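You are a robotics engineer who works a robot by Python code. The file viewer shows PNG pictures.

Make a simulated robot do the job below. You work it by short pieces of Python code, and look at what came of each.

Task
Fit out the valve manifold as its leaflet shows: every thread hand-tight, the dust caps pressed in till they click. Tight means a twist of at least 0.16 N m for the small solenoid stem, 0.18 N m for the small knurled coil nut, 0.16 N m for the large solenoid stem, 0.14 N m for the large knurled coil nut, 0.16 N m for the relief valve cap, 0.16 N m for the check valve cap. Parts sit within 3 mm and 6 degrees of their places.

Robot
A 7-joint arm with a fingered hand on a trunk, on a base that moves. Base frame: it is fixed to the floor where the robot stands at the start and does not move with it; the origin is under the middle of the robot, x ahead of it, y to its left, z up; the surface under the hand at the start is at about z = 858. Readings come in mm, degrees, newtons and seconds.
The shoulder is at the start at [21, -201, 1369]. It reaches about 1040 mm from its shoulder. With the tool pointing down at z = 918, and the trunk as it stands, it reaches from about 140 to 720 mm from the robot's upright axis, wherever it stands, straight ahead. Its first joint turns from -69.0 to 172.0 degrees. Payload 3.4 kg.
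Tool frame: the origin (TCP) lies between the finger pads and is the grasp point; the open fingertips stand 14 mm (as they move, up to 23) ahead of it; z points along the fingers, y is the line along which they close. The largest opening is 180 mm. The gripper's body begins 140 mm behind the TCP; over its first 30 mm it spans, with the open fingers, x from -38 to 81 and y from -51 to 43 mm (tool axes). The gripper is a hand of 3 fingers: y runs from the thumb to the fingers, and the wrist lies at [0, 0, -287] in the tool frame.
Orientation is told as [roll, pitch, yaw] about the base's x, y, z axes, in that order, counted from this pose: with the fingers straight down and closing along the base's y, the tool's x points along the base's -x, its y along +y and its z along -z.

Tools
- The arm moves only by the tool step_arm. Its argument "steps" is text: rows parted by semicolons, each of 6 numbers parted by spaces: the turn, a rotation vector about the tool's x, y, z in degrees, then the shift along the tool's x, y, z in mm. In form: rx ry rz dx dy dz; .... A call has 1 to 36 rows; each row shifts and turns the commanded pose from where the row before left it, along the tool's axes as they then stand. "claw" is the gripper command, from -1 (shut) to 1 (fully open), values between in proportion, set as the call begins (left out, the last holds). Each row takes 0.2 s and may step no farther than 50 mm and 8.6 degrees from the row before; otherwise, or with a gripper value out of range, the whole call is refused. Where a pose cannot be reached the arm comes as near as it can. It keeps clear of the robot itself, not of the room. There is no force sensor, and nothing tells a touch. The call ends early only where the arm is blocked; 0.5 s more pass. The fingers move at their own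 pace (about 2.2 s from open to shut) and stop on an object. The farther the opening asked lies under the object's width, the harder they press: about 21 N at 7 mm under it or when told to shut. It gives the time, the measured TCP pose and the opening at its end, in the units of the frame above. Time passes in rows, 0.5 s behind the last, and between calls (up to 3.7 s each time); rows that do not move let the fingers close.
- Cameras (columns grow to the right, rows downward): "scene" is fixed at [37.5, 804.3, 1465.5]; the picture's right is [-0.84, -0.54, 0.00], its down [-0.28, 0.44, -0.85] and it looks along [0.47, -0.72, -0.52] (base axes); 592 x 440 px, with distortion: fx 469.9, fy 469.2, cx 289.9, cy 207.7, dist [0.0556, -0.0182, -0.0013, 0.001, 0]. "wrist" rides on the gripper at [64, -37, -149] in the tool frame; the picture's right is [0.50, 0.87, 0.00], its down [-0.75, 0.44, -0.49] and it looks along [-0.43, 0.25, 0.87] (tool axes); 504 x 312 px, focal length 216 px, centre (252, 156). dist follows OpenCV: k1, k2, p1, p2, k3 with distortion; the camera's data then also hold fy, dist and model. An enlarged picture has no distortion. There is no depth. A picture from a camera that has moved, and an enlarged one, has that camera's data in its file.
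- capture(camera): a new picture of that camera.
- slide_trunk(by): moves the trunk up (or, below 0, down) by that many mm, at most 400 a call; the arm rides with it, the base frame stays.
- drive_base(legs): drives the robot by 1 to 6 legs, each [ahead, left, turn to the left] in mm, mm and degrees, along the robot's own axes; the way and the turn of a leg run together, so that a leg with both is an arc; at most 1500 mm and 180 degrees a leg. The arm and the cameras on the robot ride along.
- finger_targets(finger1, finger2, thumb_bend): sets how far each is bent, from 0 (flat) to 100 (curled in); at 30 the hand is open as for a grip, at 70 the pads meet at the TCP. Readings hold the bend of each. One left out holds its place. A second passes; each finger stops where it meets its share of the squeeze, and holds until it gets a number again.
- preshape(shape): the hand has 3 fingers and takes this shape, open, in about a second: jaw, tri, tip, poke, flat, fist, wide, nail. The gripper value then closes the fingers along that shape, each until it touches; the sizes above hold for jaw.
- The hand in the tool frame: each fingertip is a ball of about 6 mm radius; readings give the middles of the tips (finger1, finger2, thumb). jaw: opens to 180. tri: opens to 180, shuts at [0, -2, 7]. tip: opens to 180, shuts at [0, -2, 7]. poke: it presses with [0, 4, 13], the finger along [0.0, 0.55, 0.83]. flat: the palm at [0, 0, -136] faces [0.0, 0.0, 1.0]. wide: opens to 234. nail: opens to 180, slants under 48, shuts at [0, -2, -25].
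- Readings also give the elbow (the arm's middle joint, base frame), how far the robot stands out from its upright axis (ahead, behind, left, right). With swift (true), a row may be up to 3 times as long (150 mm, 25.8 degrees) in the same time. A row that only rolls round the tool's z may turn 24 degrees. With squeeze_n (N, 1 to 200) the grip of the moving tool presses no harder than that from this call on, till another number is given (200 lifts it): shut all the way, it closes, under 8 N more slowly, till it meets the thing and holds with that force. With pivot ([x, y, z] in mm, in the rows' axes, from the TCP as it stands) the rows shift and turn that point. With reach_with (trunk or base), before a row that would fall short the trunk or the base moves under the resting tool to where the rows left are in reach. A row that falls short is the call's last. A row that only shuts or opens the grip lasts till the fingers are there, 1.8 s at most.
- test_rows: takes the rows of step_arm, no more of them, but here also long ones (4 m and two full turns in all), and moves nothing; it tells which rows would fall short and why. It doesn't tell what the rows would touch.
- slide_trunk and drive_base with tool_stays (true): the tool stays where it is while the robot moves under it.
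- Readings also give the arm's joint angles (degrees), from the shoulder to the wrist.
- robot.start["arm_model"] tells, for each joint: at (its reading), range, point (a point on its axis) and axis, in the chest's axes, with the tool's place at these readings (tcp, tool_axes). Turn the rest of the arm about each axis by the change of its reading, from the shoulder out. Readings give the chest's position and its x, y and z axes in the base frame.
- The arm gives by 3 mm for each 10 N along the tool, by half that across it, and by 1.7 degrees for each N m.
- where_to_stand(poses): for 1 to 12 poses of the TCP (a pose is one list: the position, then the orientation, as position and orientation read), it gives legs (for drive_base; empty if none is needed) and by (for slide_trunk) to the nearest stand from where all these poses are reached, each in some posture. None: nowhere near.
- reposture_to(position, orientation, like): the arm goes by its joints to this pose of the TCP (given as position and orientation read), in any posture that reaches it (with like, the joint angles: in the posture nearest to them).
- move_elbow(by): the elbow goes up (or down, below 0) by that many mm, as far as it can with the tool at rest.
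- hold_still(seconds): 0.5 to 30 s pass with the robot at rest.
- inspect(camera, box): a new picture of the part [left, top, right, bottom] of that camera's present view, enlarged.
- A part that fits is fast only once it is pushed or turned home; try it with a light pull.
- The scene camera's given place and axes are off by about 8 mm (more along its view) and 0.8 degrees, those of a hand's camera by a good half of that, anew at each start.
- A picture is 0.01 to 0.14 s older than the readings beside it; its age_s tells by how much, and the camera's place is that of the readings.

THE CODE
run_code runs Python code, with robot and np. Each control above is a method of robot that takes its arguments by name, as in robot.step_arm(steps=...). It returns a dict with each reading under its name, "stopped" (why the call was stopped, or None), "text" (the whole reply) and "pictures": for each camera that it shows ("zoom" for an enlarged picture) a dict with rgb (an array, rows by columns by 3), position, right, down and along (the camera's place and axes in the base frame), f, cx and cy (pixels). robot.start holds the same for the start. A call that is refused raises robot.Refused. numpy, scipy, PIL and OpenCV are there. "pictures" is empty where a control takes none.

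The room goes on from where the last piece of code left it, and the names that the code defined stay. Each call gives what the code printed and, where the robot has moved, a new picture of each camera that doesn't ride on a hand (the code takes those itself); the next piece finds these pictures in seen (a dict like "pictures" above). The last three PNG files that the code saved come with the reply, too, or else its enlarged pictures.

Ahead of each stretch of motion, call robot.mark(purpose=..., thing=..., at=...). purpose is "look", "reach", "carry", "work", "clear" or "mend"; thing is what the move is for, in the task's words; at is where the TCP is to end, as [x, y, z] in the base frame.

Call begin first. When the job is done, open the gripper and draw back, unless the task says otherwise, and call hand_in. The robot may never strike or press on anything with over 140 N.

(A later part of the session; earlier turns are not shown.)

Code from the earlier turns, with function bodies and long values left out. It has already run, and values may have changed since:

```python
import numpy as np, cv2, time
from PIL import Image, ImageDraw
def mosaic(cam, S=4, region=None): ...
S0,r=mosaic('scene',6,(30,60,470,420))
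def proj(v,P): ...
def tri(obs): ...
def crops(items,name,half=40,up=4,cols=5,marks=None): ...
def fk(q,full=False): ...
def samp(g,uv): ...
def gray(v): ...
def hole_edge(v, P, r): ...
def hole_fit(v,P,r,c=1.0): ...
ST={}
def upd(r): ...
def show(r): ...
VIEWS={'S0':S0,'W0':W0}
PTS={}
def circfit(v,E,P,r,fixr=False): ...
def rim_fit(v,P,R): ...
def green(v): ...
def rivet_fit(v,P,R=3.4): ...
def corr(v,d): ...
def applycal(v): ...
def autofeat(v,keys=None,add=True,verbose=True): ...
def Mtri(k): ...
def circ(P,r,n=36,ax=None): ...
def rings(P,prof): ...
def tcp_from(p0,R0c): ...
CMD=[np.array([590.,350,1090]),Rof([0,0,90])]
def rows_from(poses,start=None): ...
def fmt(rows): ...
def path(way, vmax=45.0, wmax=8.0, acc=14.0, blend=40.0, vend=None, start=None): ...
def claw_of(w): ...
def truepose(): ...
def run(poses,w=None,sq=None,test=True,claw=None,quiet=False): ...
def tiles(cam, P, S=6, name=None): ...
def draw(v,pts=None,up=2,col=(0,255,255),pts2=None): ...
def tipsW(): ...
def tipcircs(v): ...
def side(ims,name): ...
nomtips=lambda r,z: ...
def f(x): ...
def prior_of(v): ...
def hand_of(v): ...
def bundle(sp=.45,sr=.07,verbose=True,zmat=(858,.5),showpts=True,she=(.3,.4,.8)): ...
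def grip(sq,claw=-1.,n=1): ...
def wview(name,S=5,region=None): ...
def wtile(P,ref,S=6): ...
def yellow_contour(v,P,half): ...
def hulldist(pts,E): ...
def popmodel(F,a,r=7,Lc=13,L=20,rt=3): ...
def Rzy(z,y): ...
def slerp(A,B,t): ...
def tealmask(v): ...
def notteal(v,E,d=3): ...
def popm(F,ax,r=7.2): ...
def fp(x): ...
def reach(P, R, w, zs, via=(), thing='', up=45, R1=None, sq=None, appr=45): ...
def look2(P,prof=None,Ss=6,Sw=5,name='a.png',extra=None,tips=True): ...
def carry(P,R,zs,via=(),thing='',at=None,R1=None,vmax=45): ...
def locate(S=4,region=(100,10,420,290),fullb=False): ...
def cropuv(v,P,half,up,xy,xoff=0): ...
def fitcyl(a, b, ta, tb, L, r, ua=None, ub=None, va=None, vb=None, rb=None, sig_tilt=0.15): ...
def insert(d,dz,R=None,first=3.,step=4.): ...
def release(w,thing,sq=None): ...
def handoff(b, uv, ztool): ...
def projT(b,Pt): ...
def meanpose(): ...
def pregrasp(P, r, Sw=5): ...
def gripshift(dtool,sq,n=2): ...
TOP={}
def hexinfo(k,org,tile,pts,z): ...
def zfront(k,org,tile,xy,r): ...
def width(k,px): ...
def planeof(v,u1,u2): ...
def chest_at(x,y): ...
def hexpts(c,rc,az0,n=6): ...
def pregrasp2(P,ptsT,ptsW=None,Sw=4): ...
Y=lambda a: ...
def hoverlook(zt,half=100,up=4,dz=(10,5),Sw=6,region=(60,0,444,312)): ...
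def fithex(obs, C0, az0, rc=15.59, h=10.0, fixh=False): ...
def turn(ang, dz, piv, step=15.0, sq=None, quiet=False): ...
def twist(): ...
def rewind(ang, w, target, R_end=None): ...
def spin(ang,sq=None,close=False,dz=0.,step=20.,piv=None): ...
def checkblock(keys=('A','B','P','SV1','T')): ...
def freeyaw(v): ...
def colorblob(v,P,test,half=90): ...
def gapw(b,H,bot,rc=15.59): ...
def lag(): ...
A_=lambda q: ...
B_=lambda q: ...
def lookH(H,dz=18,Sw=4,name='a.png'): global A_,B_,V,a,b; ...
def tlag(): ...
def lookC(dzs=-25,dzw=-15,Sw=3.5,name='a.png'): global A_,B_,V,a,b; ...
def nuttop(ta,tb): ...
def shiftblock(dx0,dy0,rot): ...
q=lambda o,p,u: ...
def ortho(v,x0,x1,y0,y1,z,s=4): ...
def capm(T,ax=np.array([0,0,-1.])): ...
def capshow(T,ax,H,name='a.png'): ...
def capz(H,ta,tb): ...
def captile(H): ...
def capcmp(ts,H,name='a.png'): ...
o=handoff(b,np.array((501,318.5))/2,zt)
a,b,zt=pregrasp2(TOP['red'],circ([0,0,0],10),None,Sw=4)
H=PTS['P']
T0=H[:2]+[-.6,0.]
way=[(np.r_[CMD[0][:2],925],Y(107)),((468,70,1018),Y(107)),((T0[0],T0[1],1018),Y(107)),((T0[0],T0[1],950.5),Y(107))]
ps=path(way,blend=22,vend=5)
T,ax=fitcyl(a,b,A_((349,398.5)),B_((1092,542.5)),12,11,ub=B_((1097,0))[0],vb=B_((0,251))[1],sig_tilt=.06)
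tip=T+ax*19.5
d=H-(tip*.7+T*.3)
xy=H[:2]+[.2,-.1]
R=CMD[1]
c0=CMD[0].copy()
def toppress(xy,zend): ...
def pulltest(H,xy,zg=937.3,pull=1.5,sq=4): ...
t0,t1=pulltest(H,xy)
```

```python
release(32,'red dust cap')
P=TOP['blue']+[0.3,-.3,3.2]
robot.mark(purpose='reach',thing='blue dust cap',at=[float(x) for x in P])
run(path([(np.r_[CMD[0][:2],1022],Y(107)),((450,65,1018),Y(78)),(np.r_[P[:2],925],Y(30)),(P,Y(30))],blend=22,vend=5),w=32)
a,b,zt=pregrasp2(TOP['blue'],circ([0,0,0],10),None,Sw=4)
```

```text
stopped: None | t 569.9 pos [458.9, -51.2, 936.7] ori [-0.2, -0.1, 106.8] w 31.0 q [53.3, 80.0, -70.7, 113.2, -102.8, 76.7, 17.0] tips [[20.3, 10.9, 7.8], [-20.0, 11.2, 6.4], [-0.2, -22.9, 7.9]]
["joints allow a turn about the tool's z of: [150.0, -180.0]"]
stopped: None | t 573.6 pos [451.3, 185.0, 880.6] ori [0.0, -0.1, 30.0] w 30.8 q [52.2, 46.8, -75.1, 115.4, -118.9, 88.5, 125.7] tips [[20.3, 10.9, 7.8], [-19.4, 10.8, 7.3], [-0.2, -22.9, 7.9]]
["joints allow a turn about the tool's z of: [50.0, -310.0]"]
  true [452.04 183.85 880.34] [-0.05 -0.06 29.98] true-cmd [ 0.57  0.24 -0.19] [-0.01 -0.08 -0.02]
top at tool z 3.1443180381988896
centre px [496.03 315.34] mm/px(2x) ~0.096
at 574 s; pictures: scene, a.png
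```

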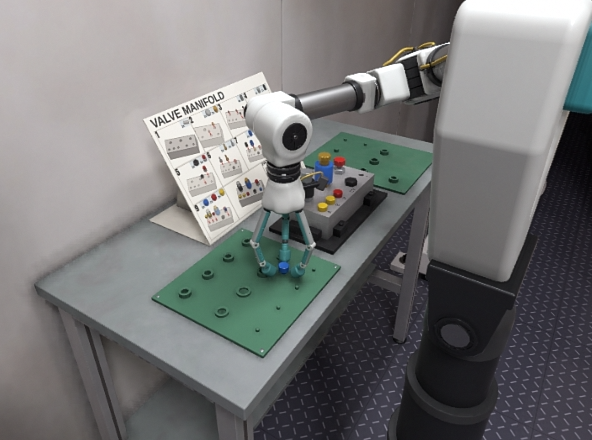

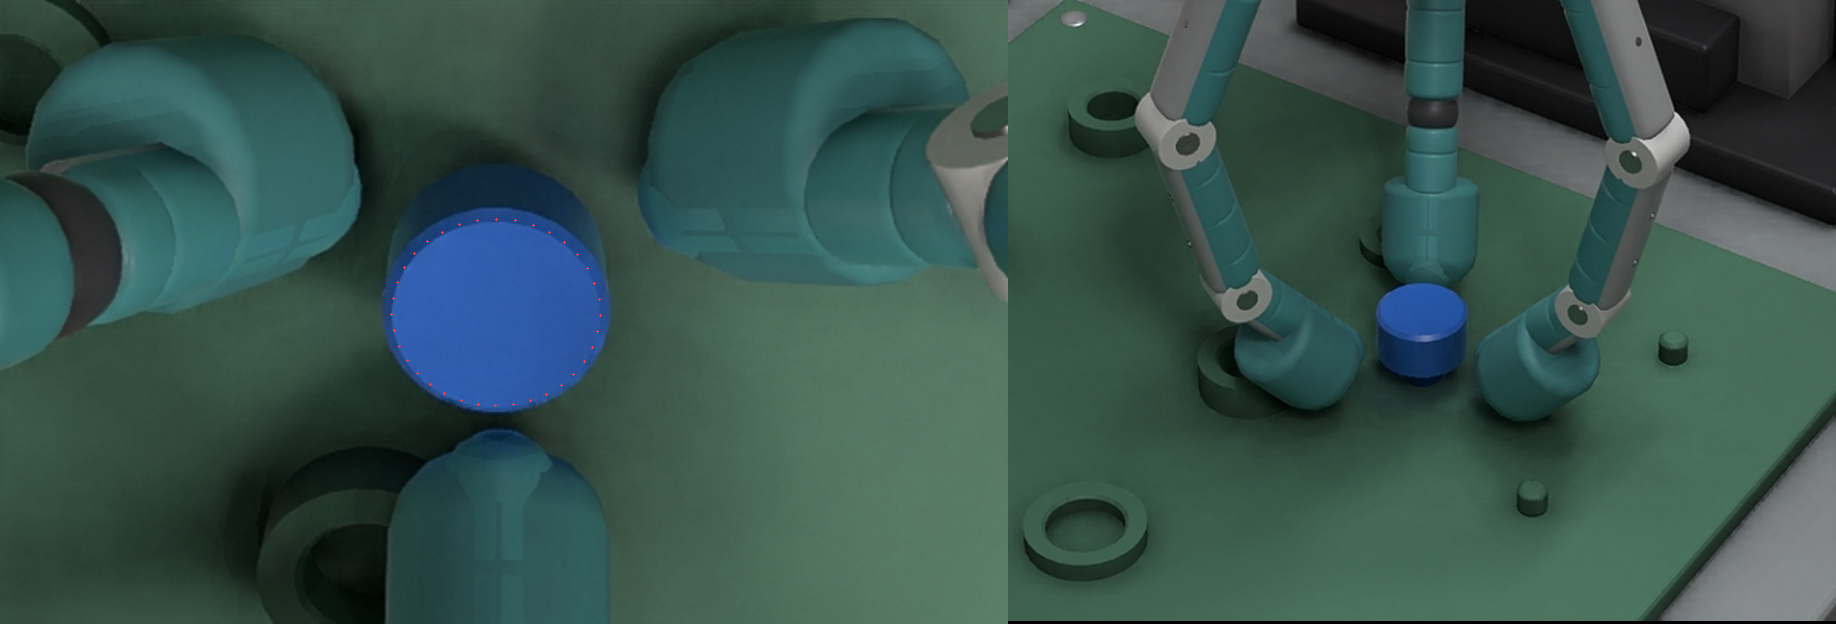

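```python
grip(7,n=2); print(twist())
assert 15<ST['gripper_width']<24
H=PTS['T']
robot.mark(purpose='carry',thing='blue dust cap',at=[float(H[0]),float(H[1]),939.])
T0=H[:2]+[-.3,0.3]
way=[(np.r_[CMD[0][:2],925],Y(30)),((450,60,1010),Y(30)),((452,-110,1010),Y(30)),((T0[0],T0[1],1000),Y(30)),((T0[0],T0[1],950.5),Y(30))]
ps=path(way,blend=22,vend=5); print(len(ps))
run(ps,claw=-1,sq=10); print(twist())
lookC(-10,-10,5)
```

```text
stopped: None | t 574.8 pos [451.2, 185.1, 880.6] ori [0.0, -0.1, 30.0] w 19.8 q [52.2, 46.8, -75.1, 115.4, -118.9, 88.5, 125.7] tips [[12.8, 7.7, 7.1], [-13.5, 8.0, 6.9], [-0.2, -14.7, 6.2]]
["joints allow a turn about the tool's z of: [50.0, -310.0]"]
  bend [66.0, 66.0, 66.0] true [451.87 183.83 880.38]
(np.float64(-0.133538722737408), array([ 1.03, -0.65, -0.78]), array([14.94, 15.69, 14.7 ]))
14
stopped: None | t 578.1 pos [459.9, -177.0, 948.8] ori [-0.2, -0.2, 30.2] w 19.8 q [48.3, 89.7, -66.9, 101.7, -94.7, 71.6, 72.8] tips [[12.2, 6.8, 7.4], [-13.5, 8.0, 6.9], [-0.7, -14.6, 5.9]]
["joints allow a turn about the tool's z of: [100.0, -240.0]"]
  true [ 461.4  -175.76  949.36] [-0.3  -0.05 30.09] true-cmd [ 0.63  1.04 -1.14] [-0.23 -0.19  0.09]
(np.float64(-1.4204438845549419), array([-0.87, -0.65, -2.74]), array([13.97, 15.69, 14.62]))
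W89 [] res 0.00 hand [ 460.69 -176.53  949.55] [-0.17 -0.08 30.1 ] hand-cmd [-0.08  0.27 -0.95]
at 578 s; pictures: scene, a.png
```

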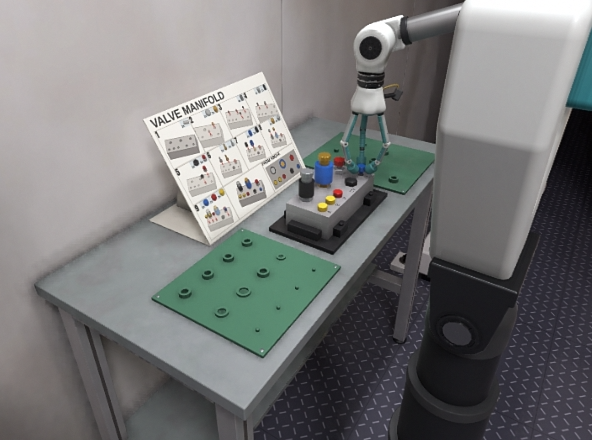

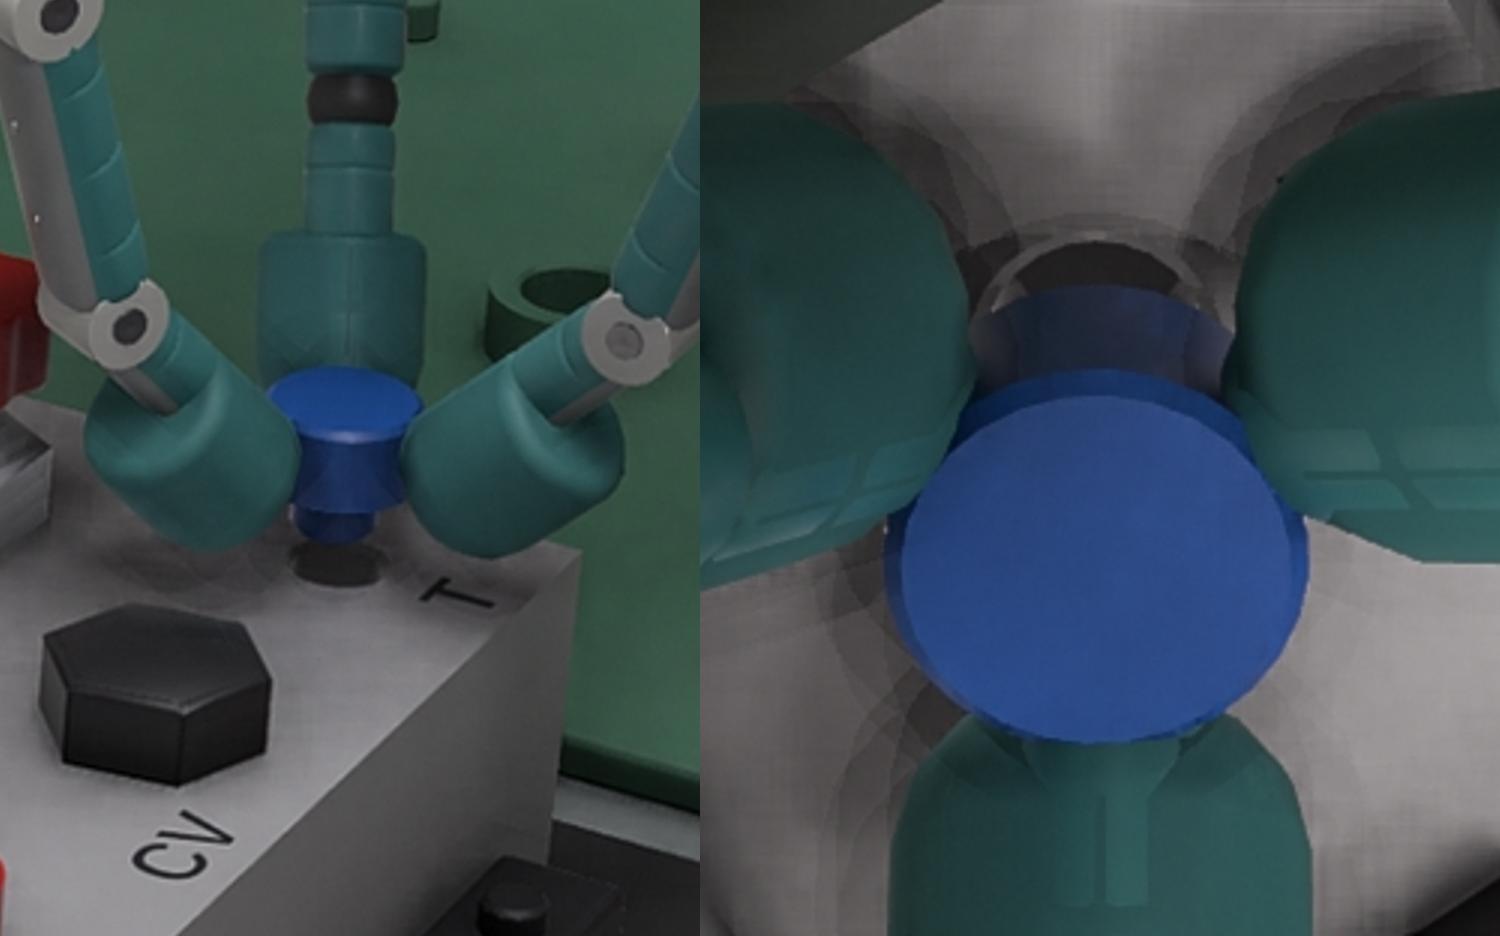

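```python
rim=proj(b,circ(H,7.3,120)); pred=np.array([proj(b,H)[0],rim[:,1].min()]); seen_=B_((1093,230)); print('rim pred/seen',pred*3,seen_*3)
b['cx']+=seen_[0]-pred[0]; b['cy']+=seen_[1]-pred[1]
T,ax=fitcyl(a,b,A_((344,400.5)),B_((1096.5,573.5)),12,11,ua=A_((338,0))[0],va=A_((0,513))[1],ub=B_((1100,0))[0],vb=B_((0,285))[1],sig_tilt=.06)
tip=T+ax*19.5; d=H-(tip*.7+T*.3); print('d',H-tip,H-T,'tool',ST['true'][1].T@(T-ST['true'][0]))
capshow(T,ax,H,'b.png')
assert np.linalg.norm(d[:2])<1.8
insert(d[:2],T[2]-(H[2]+13.6)+.6,first=4.,step=4.); print(twist())
t0=captile(H); capcmp([(t0,'set in')],H)
```

```text
rim pred/seen [742.61 227.31] [749. 230.]
top [ 461.67 -175.52  947.3 ] bottom [ 461.51 -175.36  935.3 ] tilt 1.1 [-0.01  0.01 -1.  ] res 0.14
d [-0.34 -1.84 -5.95] [ -0.6   -1.58 -25.45] tool [-1.35  0.39  2.26]
Traceback (most recent call last):
  File "code197", line 6, in <module>
    assert np.linalg.norm(d[:2])<1.8
           ^^^^^^^^^^^^^^^^^^^^^^^^^
AssertionError
at 578 s; pictures: b.png
```

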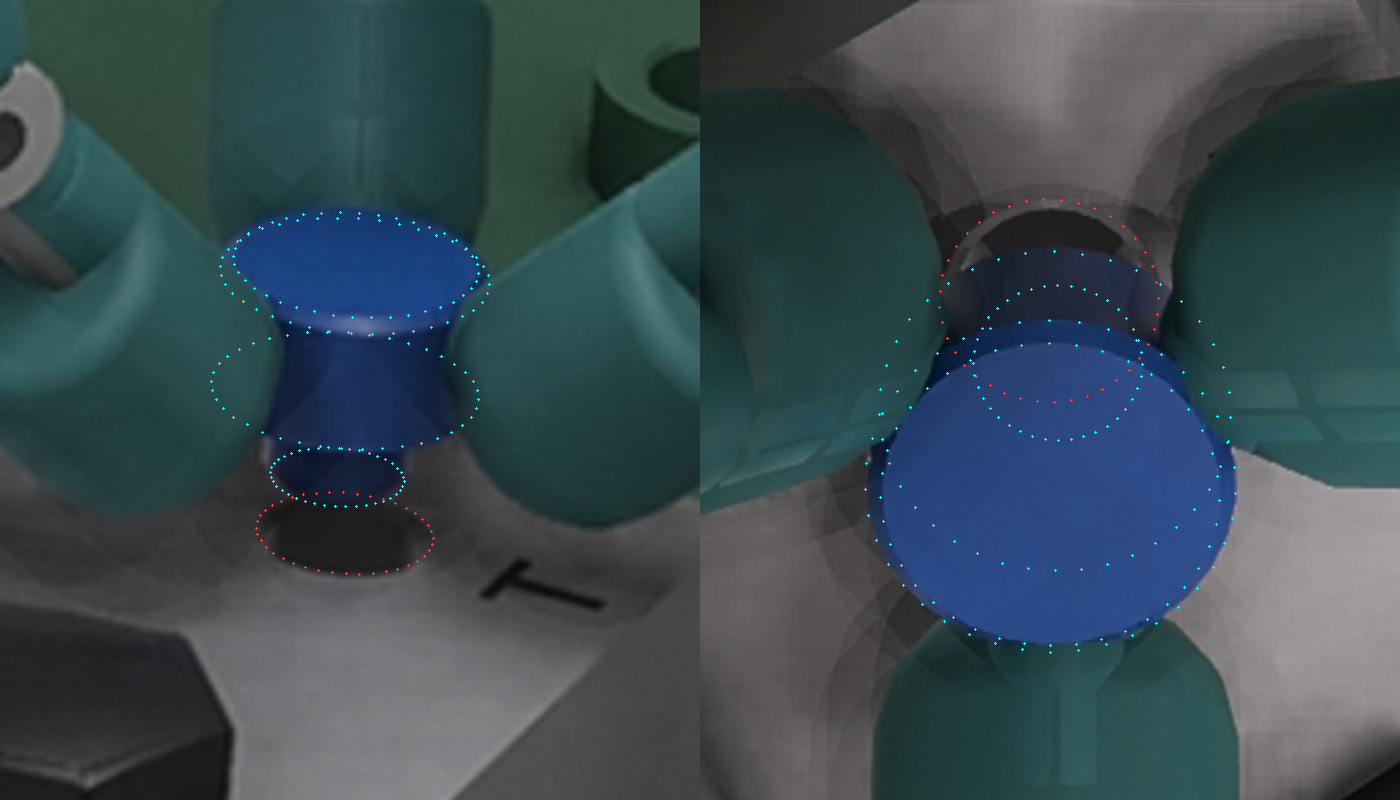

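```python
insert(d[:2],T[2]-(H[2]+13.6)+.6,first=4.,step=4.); print(twist())
t0=captile(H); capcmp([(t0,'set in')],H)
```

```text
stopped: None | t 579.4 pos [460.6, -179.2, 938.0] ori [-0.2, -0.2, 30.2] w 19.8 q [47.4, 89.3, -67.6, 100.9, -95.0, 69.9, 72.4] tips [[12.2, 6.8, 7.4], [-13.5, 8.0, 6.9], [-0.7, -14.6, 5.9]]
["joints allow a turn about the tool's z of: [100.0, -240.0]"]
  true [ 459.53 -179.1   937.5 ] [-0.16 -0.09 30.08] true-cmd [-0.83 -0.54 -0.56] [-0.09 -0.15  0.08]
(np.float64(-1.4204438845549419), array([-0.87, -0.65, -2.74]), array([13.97, 15.69, 14.62]))
at 579 s; pictures: scene, a.png
```

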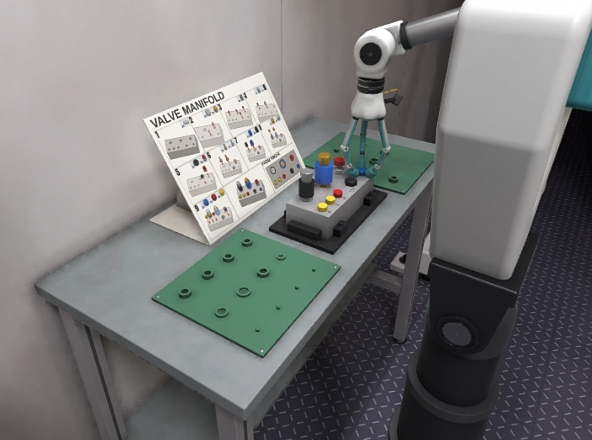

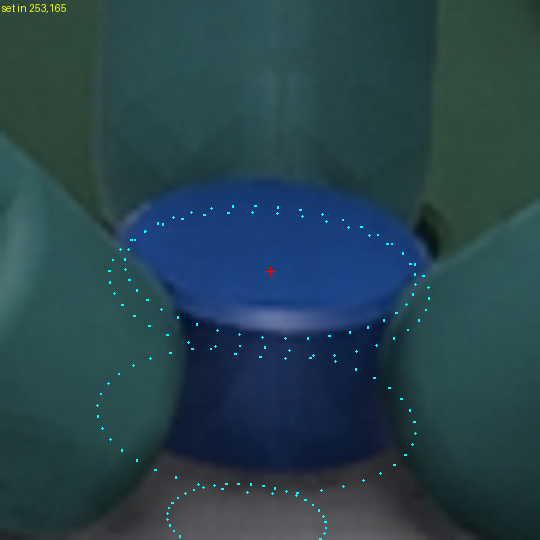

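```python
xy=H[:2]+[.4,0.]; R=CMD[1]
robot.mark(purpose='work',thing='blue dust cap',at=[float(H[0]),float(H[1]),947.])
c0=CMD[0].copy()
run([(c0,R),(np.r_[xy,943],R),(np.r_[xy,951],R),(np.r_[xy,954.5],R)],w=29,quiet=True)
t0=captile(H)
toppress(xy,938.)
t1=captile(H)
capcmp([(t0,'resting'),(t1,'pressed')],H,'b.png')
assert 945<ST['true'][0][2]<950
t0,t1=pulltest(H,xy,zg=937.6)
```

```text
stopped: None | t 584.1 pos [461.4, -176.5, 948.3] ori [-0.3, -0.3, 30.0] w 0.0 q [47.7, 89.4, -66.6, 101.0, -94.8, 71.1, 72.5] tips [[3.7, 4.7, 5.9], [-3.1, 4.0, 5.8], [0.2, -1.6, 7.5]]
["joints allow a turn about the tool's z of: [100.0, -240.0]"]
  true [ 462.32 -176.62  947.72] [-0.45 -0.27 29.9 ] true-cmd [0.85 0.48 9.72] [-0.25 -0.46 -0.1 ]
[[3.7, 4.7, 5.9], [-3.1, 4.0, 5.8], [0.2, -1.6, 7.5]]
stopped: None | t 589.1 pos [462.2, -177.6, 937.2] ori [-0.1, -0.1, 30.1] w 19.0 q [46.8, 89.1, -66.8, 100.8, -95.1, 70.2, 72.6] tips [[14.1, 9.5, 6.5], [-13.2, 8.3, 6.3], [-0.1, -14.2, 6.8]]
["joints allow a turn about the tool's z of: [100.0, -240.0]"]
  true [ 461.74 -177.87  936.79] [-0.11 -0.05 30.03] true-cmd [ 0.27 -0.77 -2.31] [-0.07 -0.1   0.03]
hand z 936.8865588084502 936.9931387281354
at 589 s; pictures: scene, b.png, a.png
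```

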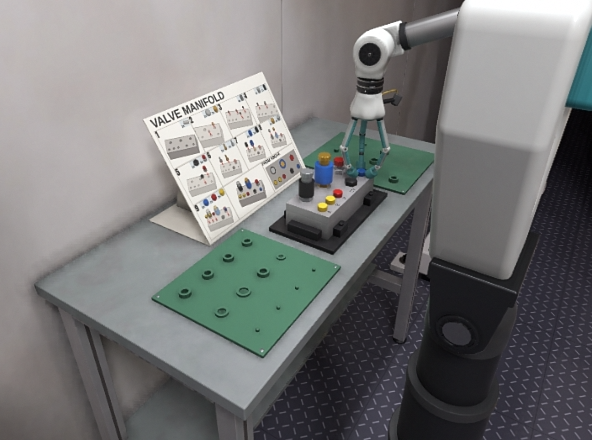

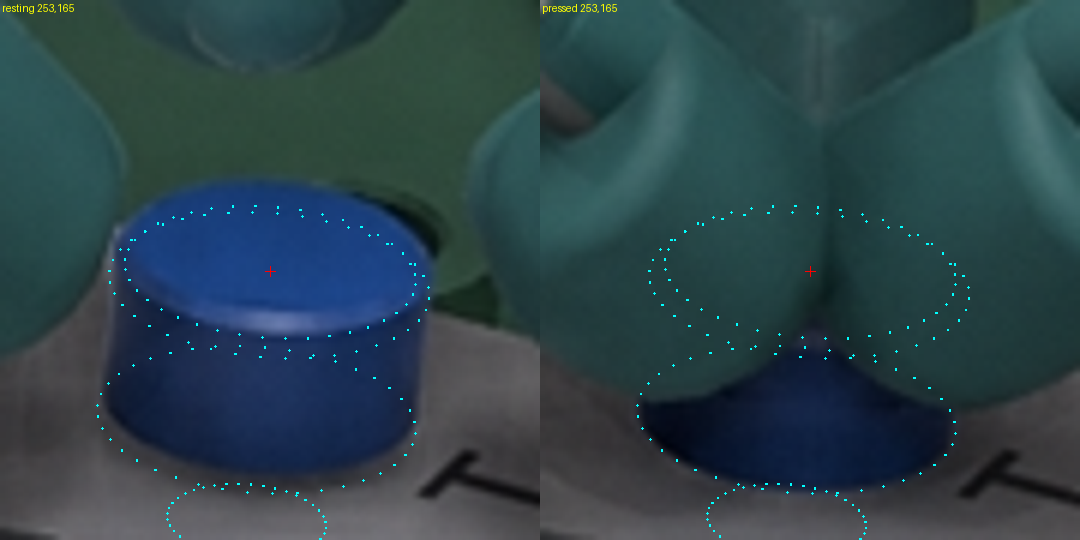

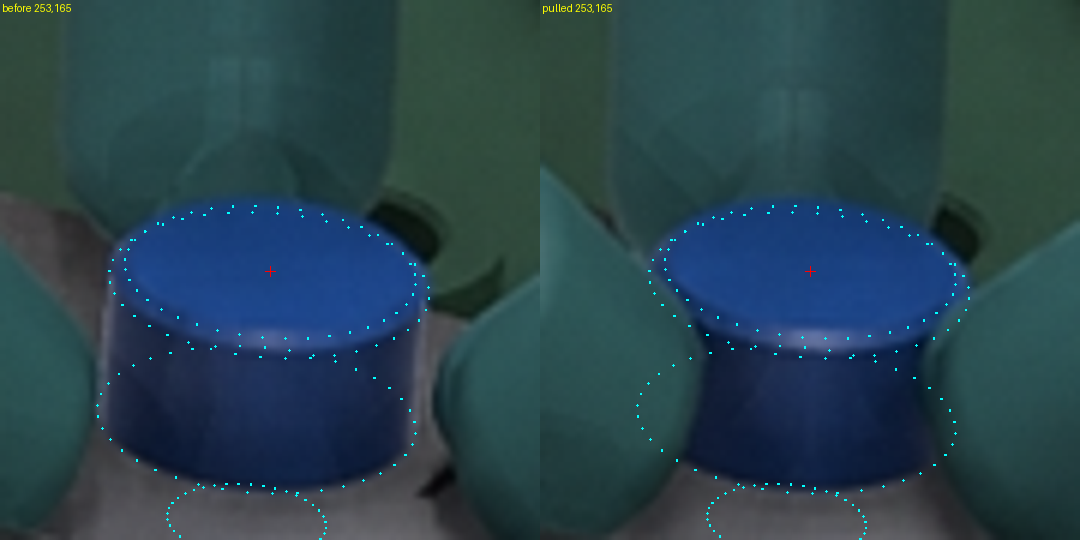

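```python
release(36,'blue dust cap')
robot.mark(purpose='clear',thing='valve manifold',at=[430.,-215.,1090.])
run(path([(np.r_[CMD[0][:2],1010],Y(30)),((430,-215,1090),Y(30))],blend=30,vend=8),w=36)
ims=[]
for n in ('W68','W70'):
    v=VIEWS[n]; c=np.array([512.5,1.4]); ims.append(ortho(v,c[0]-20,c[0]+20,c[1]-20,c[1]+20,992.7,s=20))
side(ims,'b.png')
sf,_=mosaic('scene',6,(270,140,400,250)); sf['p0']=S0['p0']; sf['R0']=S0['R0']; applycal(sf)
Image.fromarray(sf['rgb']).crop((270*6,140*6,400*6,250*6)).resize((1560,1320),Image.BICUBIC).save('a.png')
```

```text
stopped: None | t 590.3 pos [462.6, -177.5, 937.6] ori [-0.1, 0.0, 30.0] w 35.9 q [46.9, 89.2, -66.8, 100.8, -95.0, 70.3, 72.6] tips [[21.1, 11.6, 6.2], [-20.6, 12.3, 7.0], [0.0, -24.5, 6.3]]
["joints allow a turn about the tool's z of: [100.0, -240.0]"]
stopped: None | t 592.3 pos [429.5, -214.4, 1088.5] ori [-0.1, -0.1, 30.0] w 35.8 q [57.7, 100.7, -60.5, 104.8, -85.5, 86.0, 65.6] tips [[21.1, 11.6, 6.2], [-20.6, 12.3, 7.0], [0.0, -24.5, 6.3]]
["joints allow a turn about the tool's z of: [100.0, -230.0]"]
  true [ 429.   -215.5  1090.06] [-0.1  -0.11 29.98] true-cmd [-1.   -0.5   0.06] [-0.03 -0.14 -0.02]
at 592 s; pictures: scene, b.png, a.png
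```

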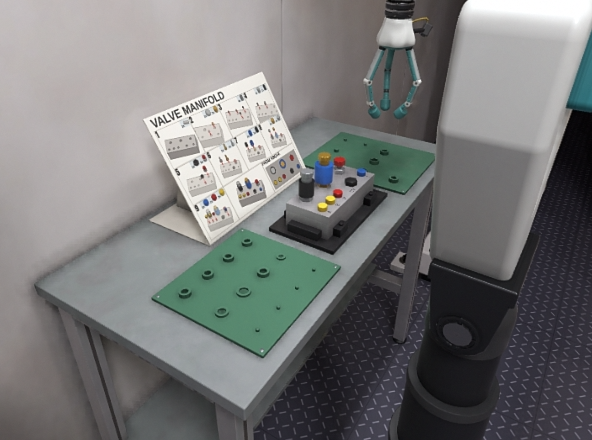

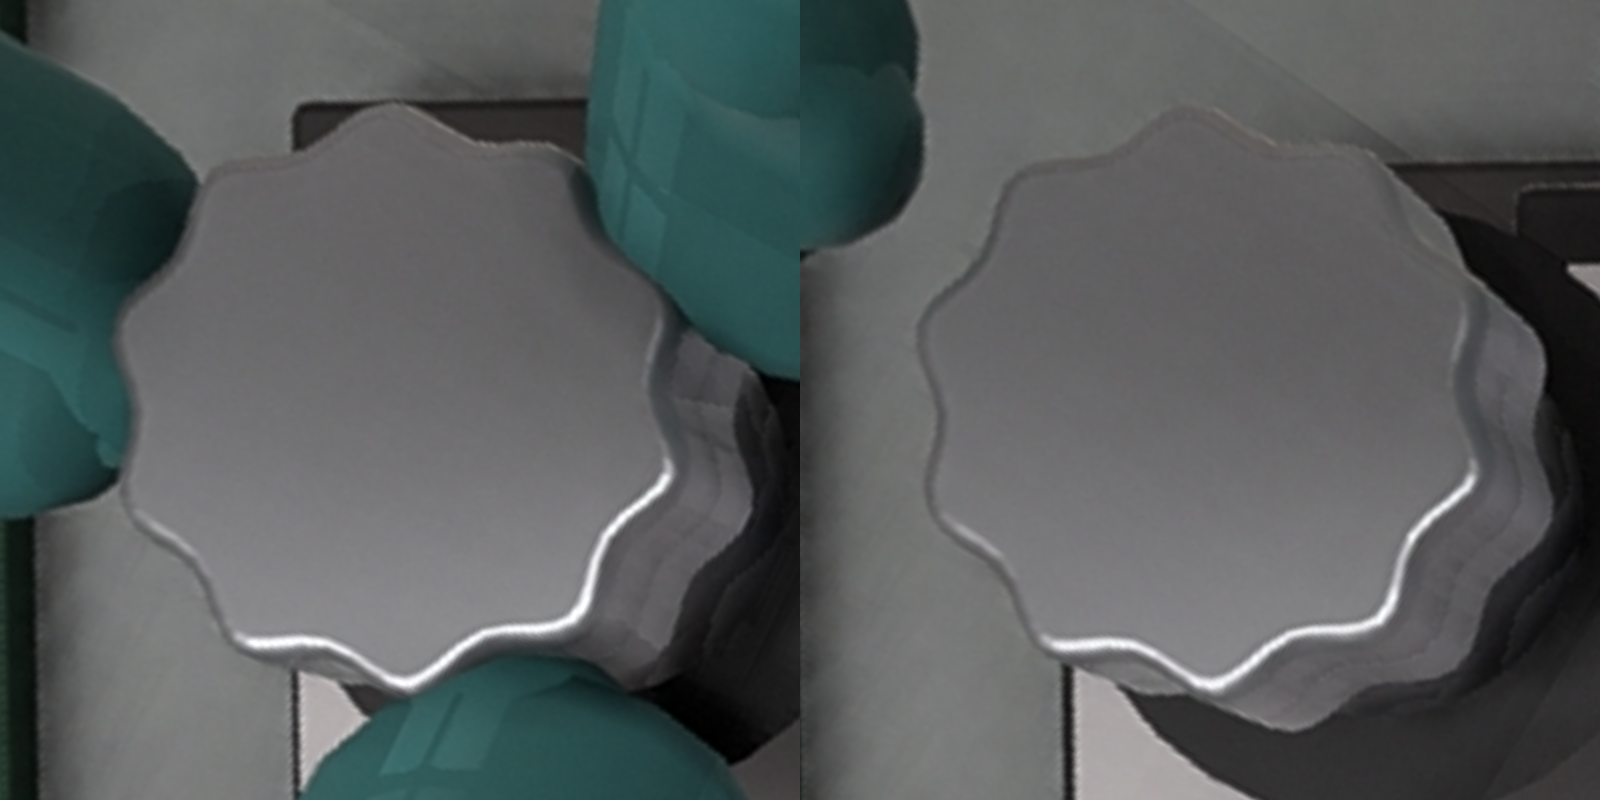

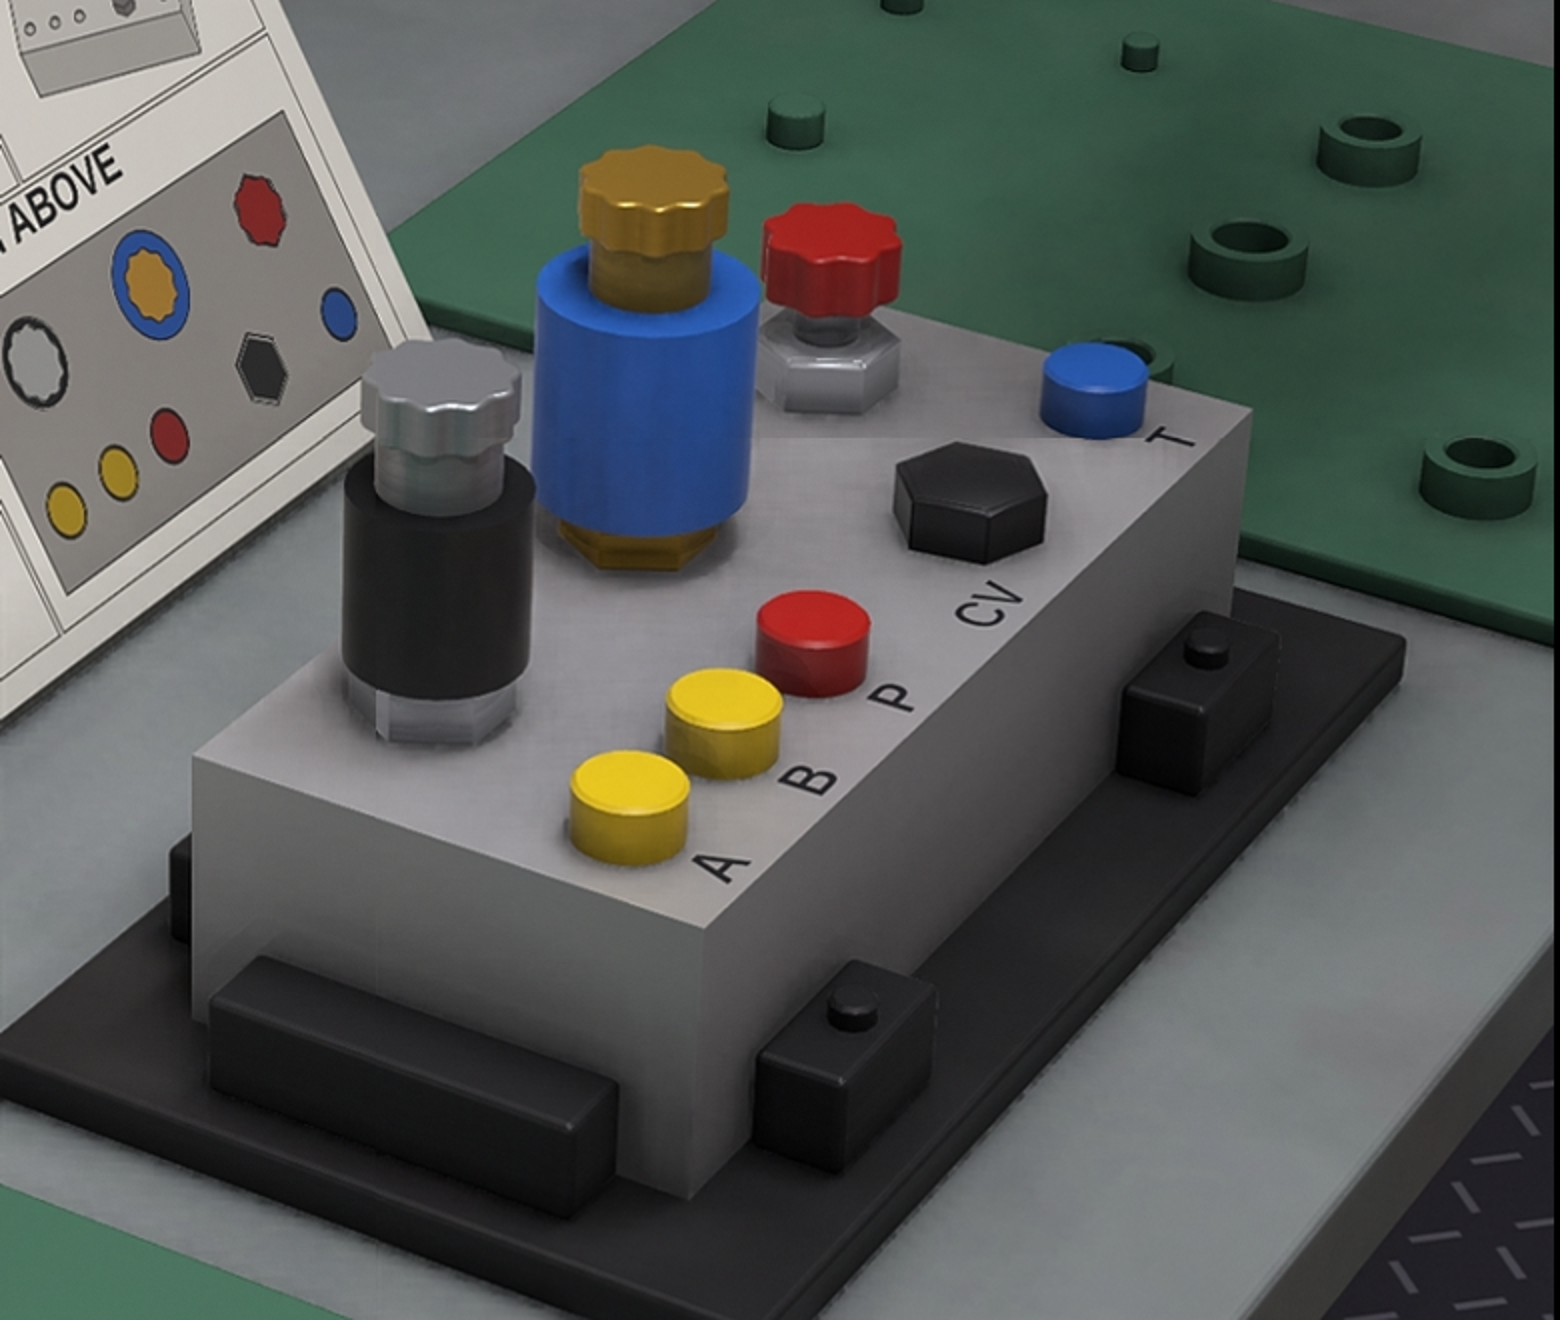

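```python
g=[cv2.GaussianBlur(np.asarray(i.convert('L')).astype(np.float32),(0,0),3) for i in ims]
g=[np.hypot(cv2.Sobel(x,cv2.CV_32F,1,0),cv2.Sobel(x,cv2.CV_32F,0,1)) for x in g]
yy,xx=np.mgrid[:800,:800]; rr=np.hypot(xx-400,yy-398); rgb=np.asarray(ims[0]).astype(int)
teal=cv2.dilate(((rgb[...,1]-rgb[...,0])>18).astype(np.uint8),np.ones((25,25),np.uint8))>0
m=(rr>235)&(rr<300)&~teal
from scipy.optimize import minimize
def cost(x):
    M=cv2.getRotationMatrix2D((400,398),x[0],1.); M[:,2]+=x[1:]
    w=cv2.warpAffine(np.sqrt(g[1]),M,(800,800),flags=cv2.INTER_LINEAR|cv2.WARP_INVERSE_MAP); return -np.corrcoef(w[m],np.sqrt(g[0])[m])[0,1]
s=minimize(cost,[0,3,3],method='Powell'); print('ccw turn deg, shift px',s.x,'corr',-s.fun)
ts=[(captile(PTS[k]),k) for k in ('A','B','P','T')]
crops([(t,proj(t,PTS[k]+[0,0,6]),k,proj(t,rings(PTS[k],[(0,11),(12,10)]))) for t,k in ts],'a.png',40,5,4)
```

```text
ccw turn deg, shift px [0.31 5.12 1.78] corr 0.8985749696774393
at 592 s; pictures: a.png
```

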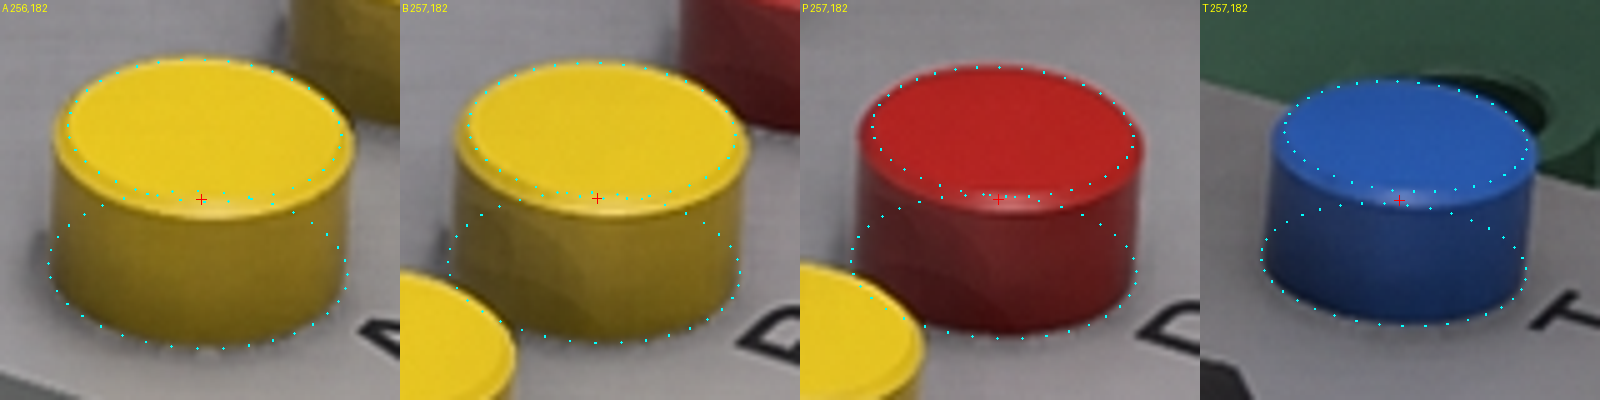

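Request:
hand_in()

```text
Handed in.
```

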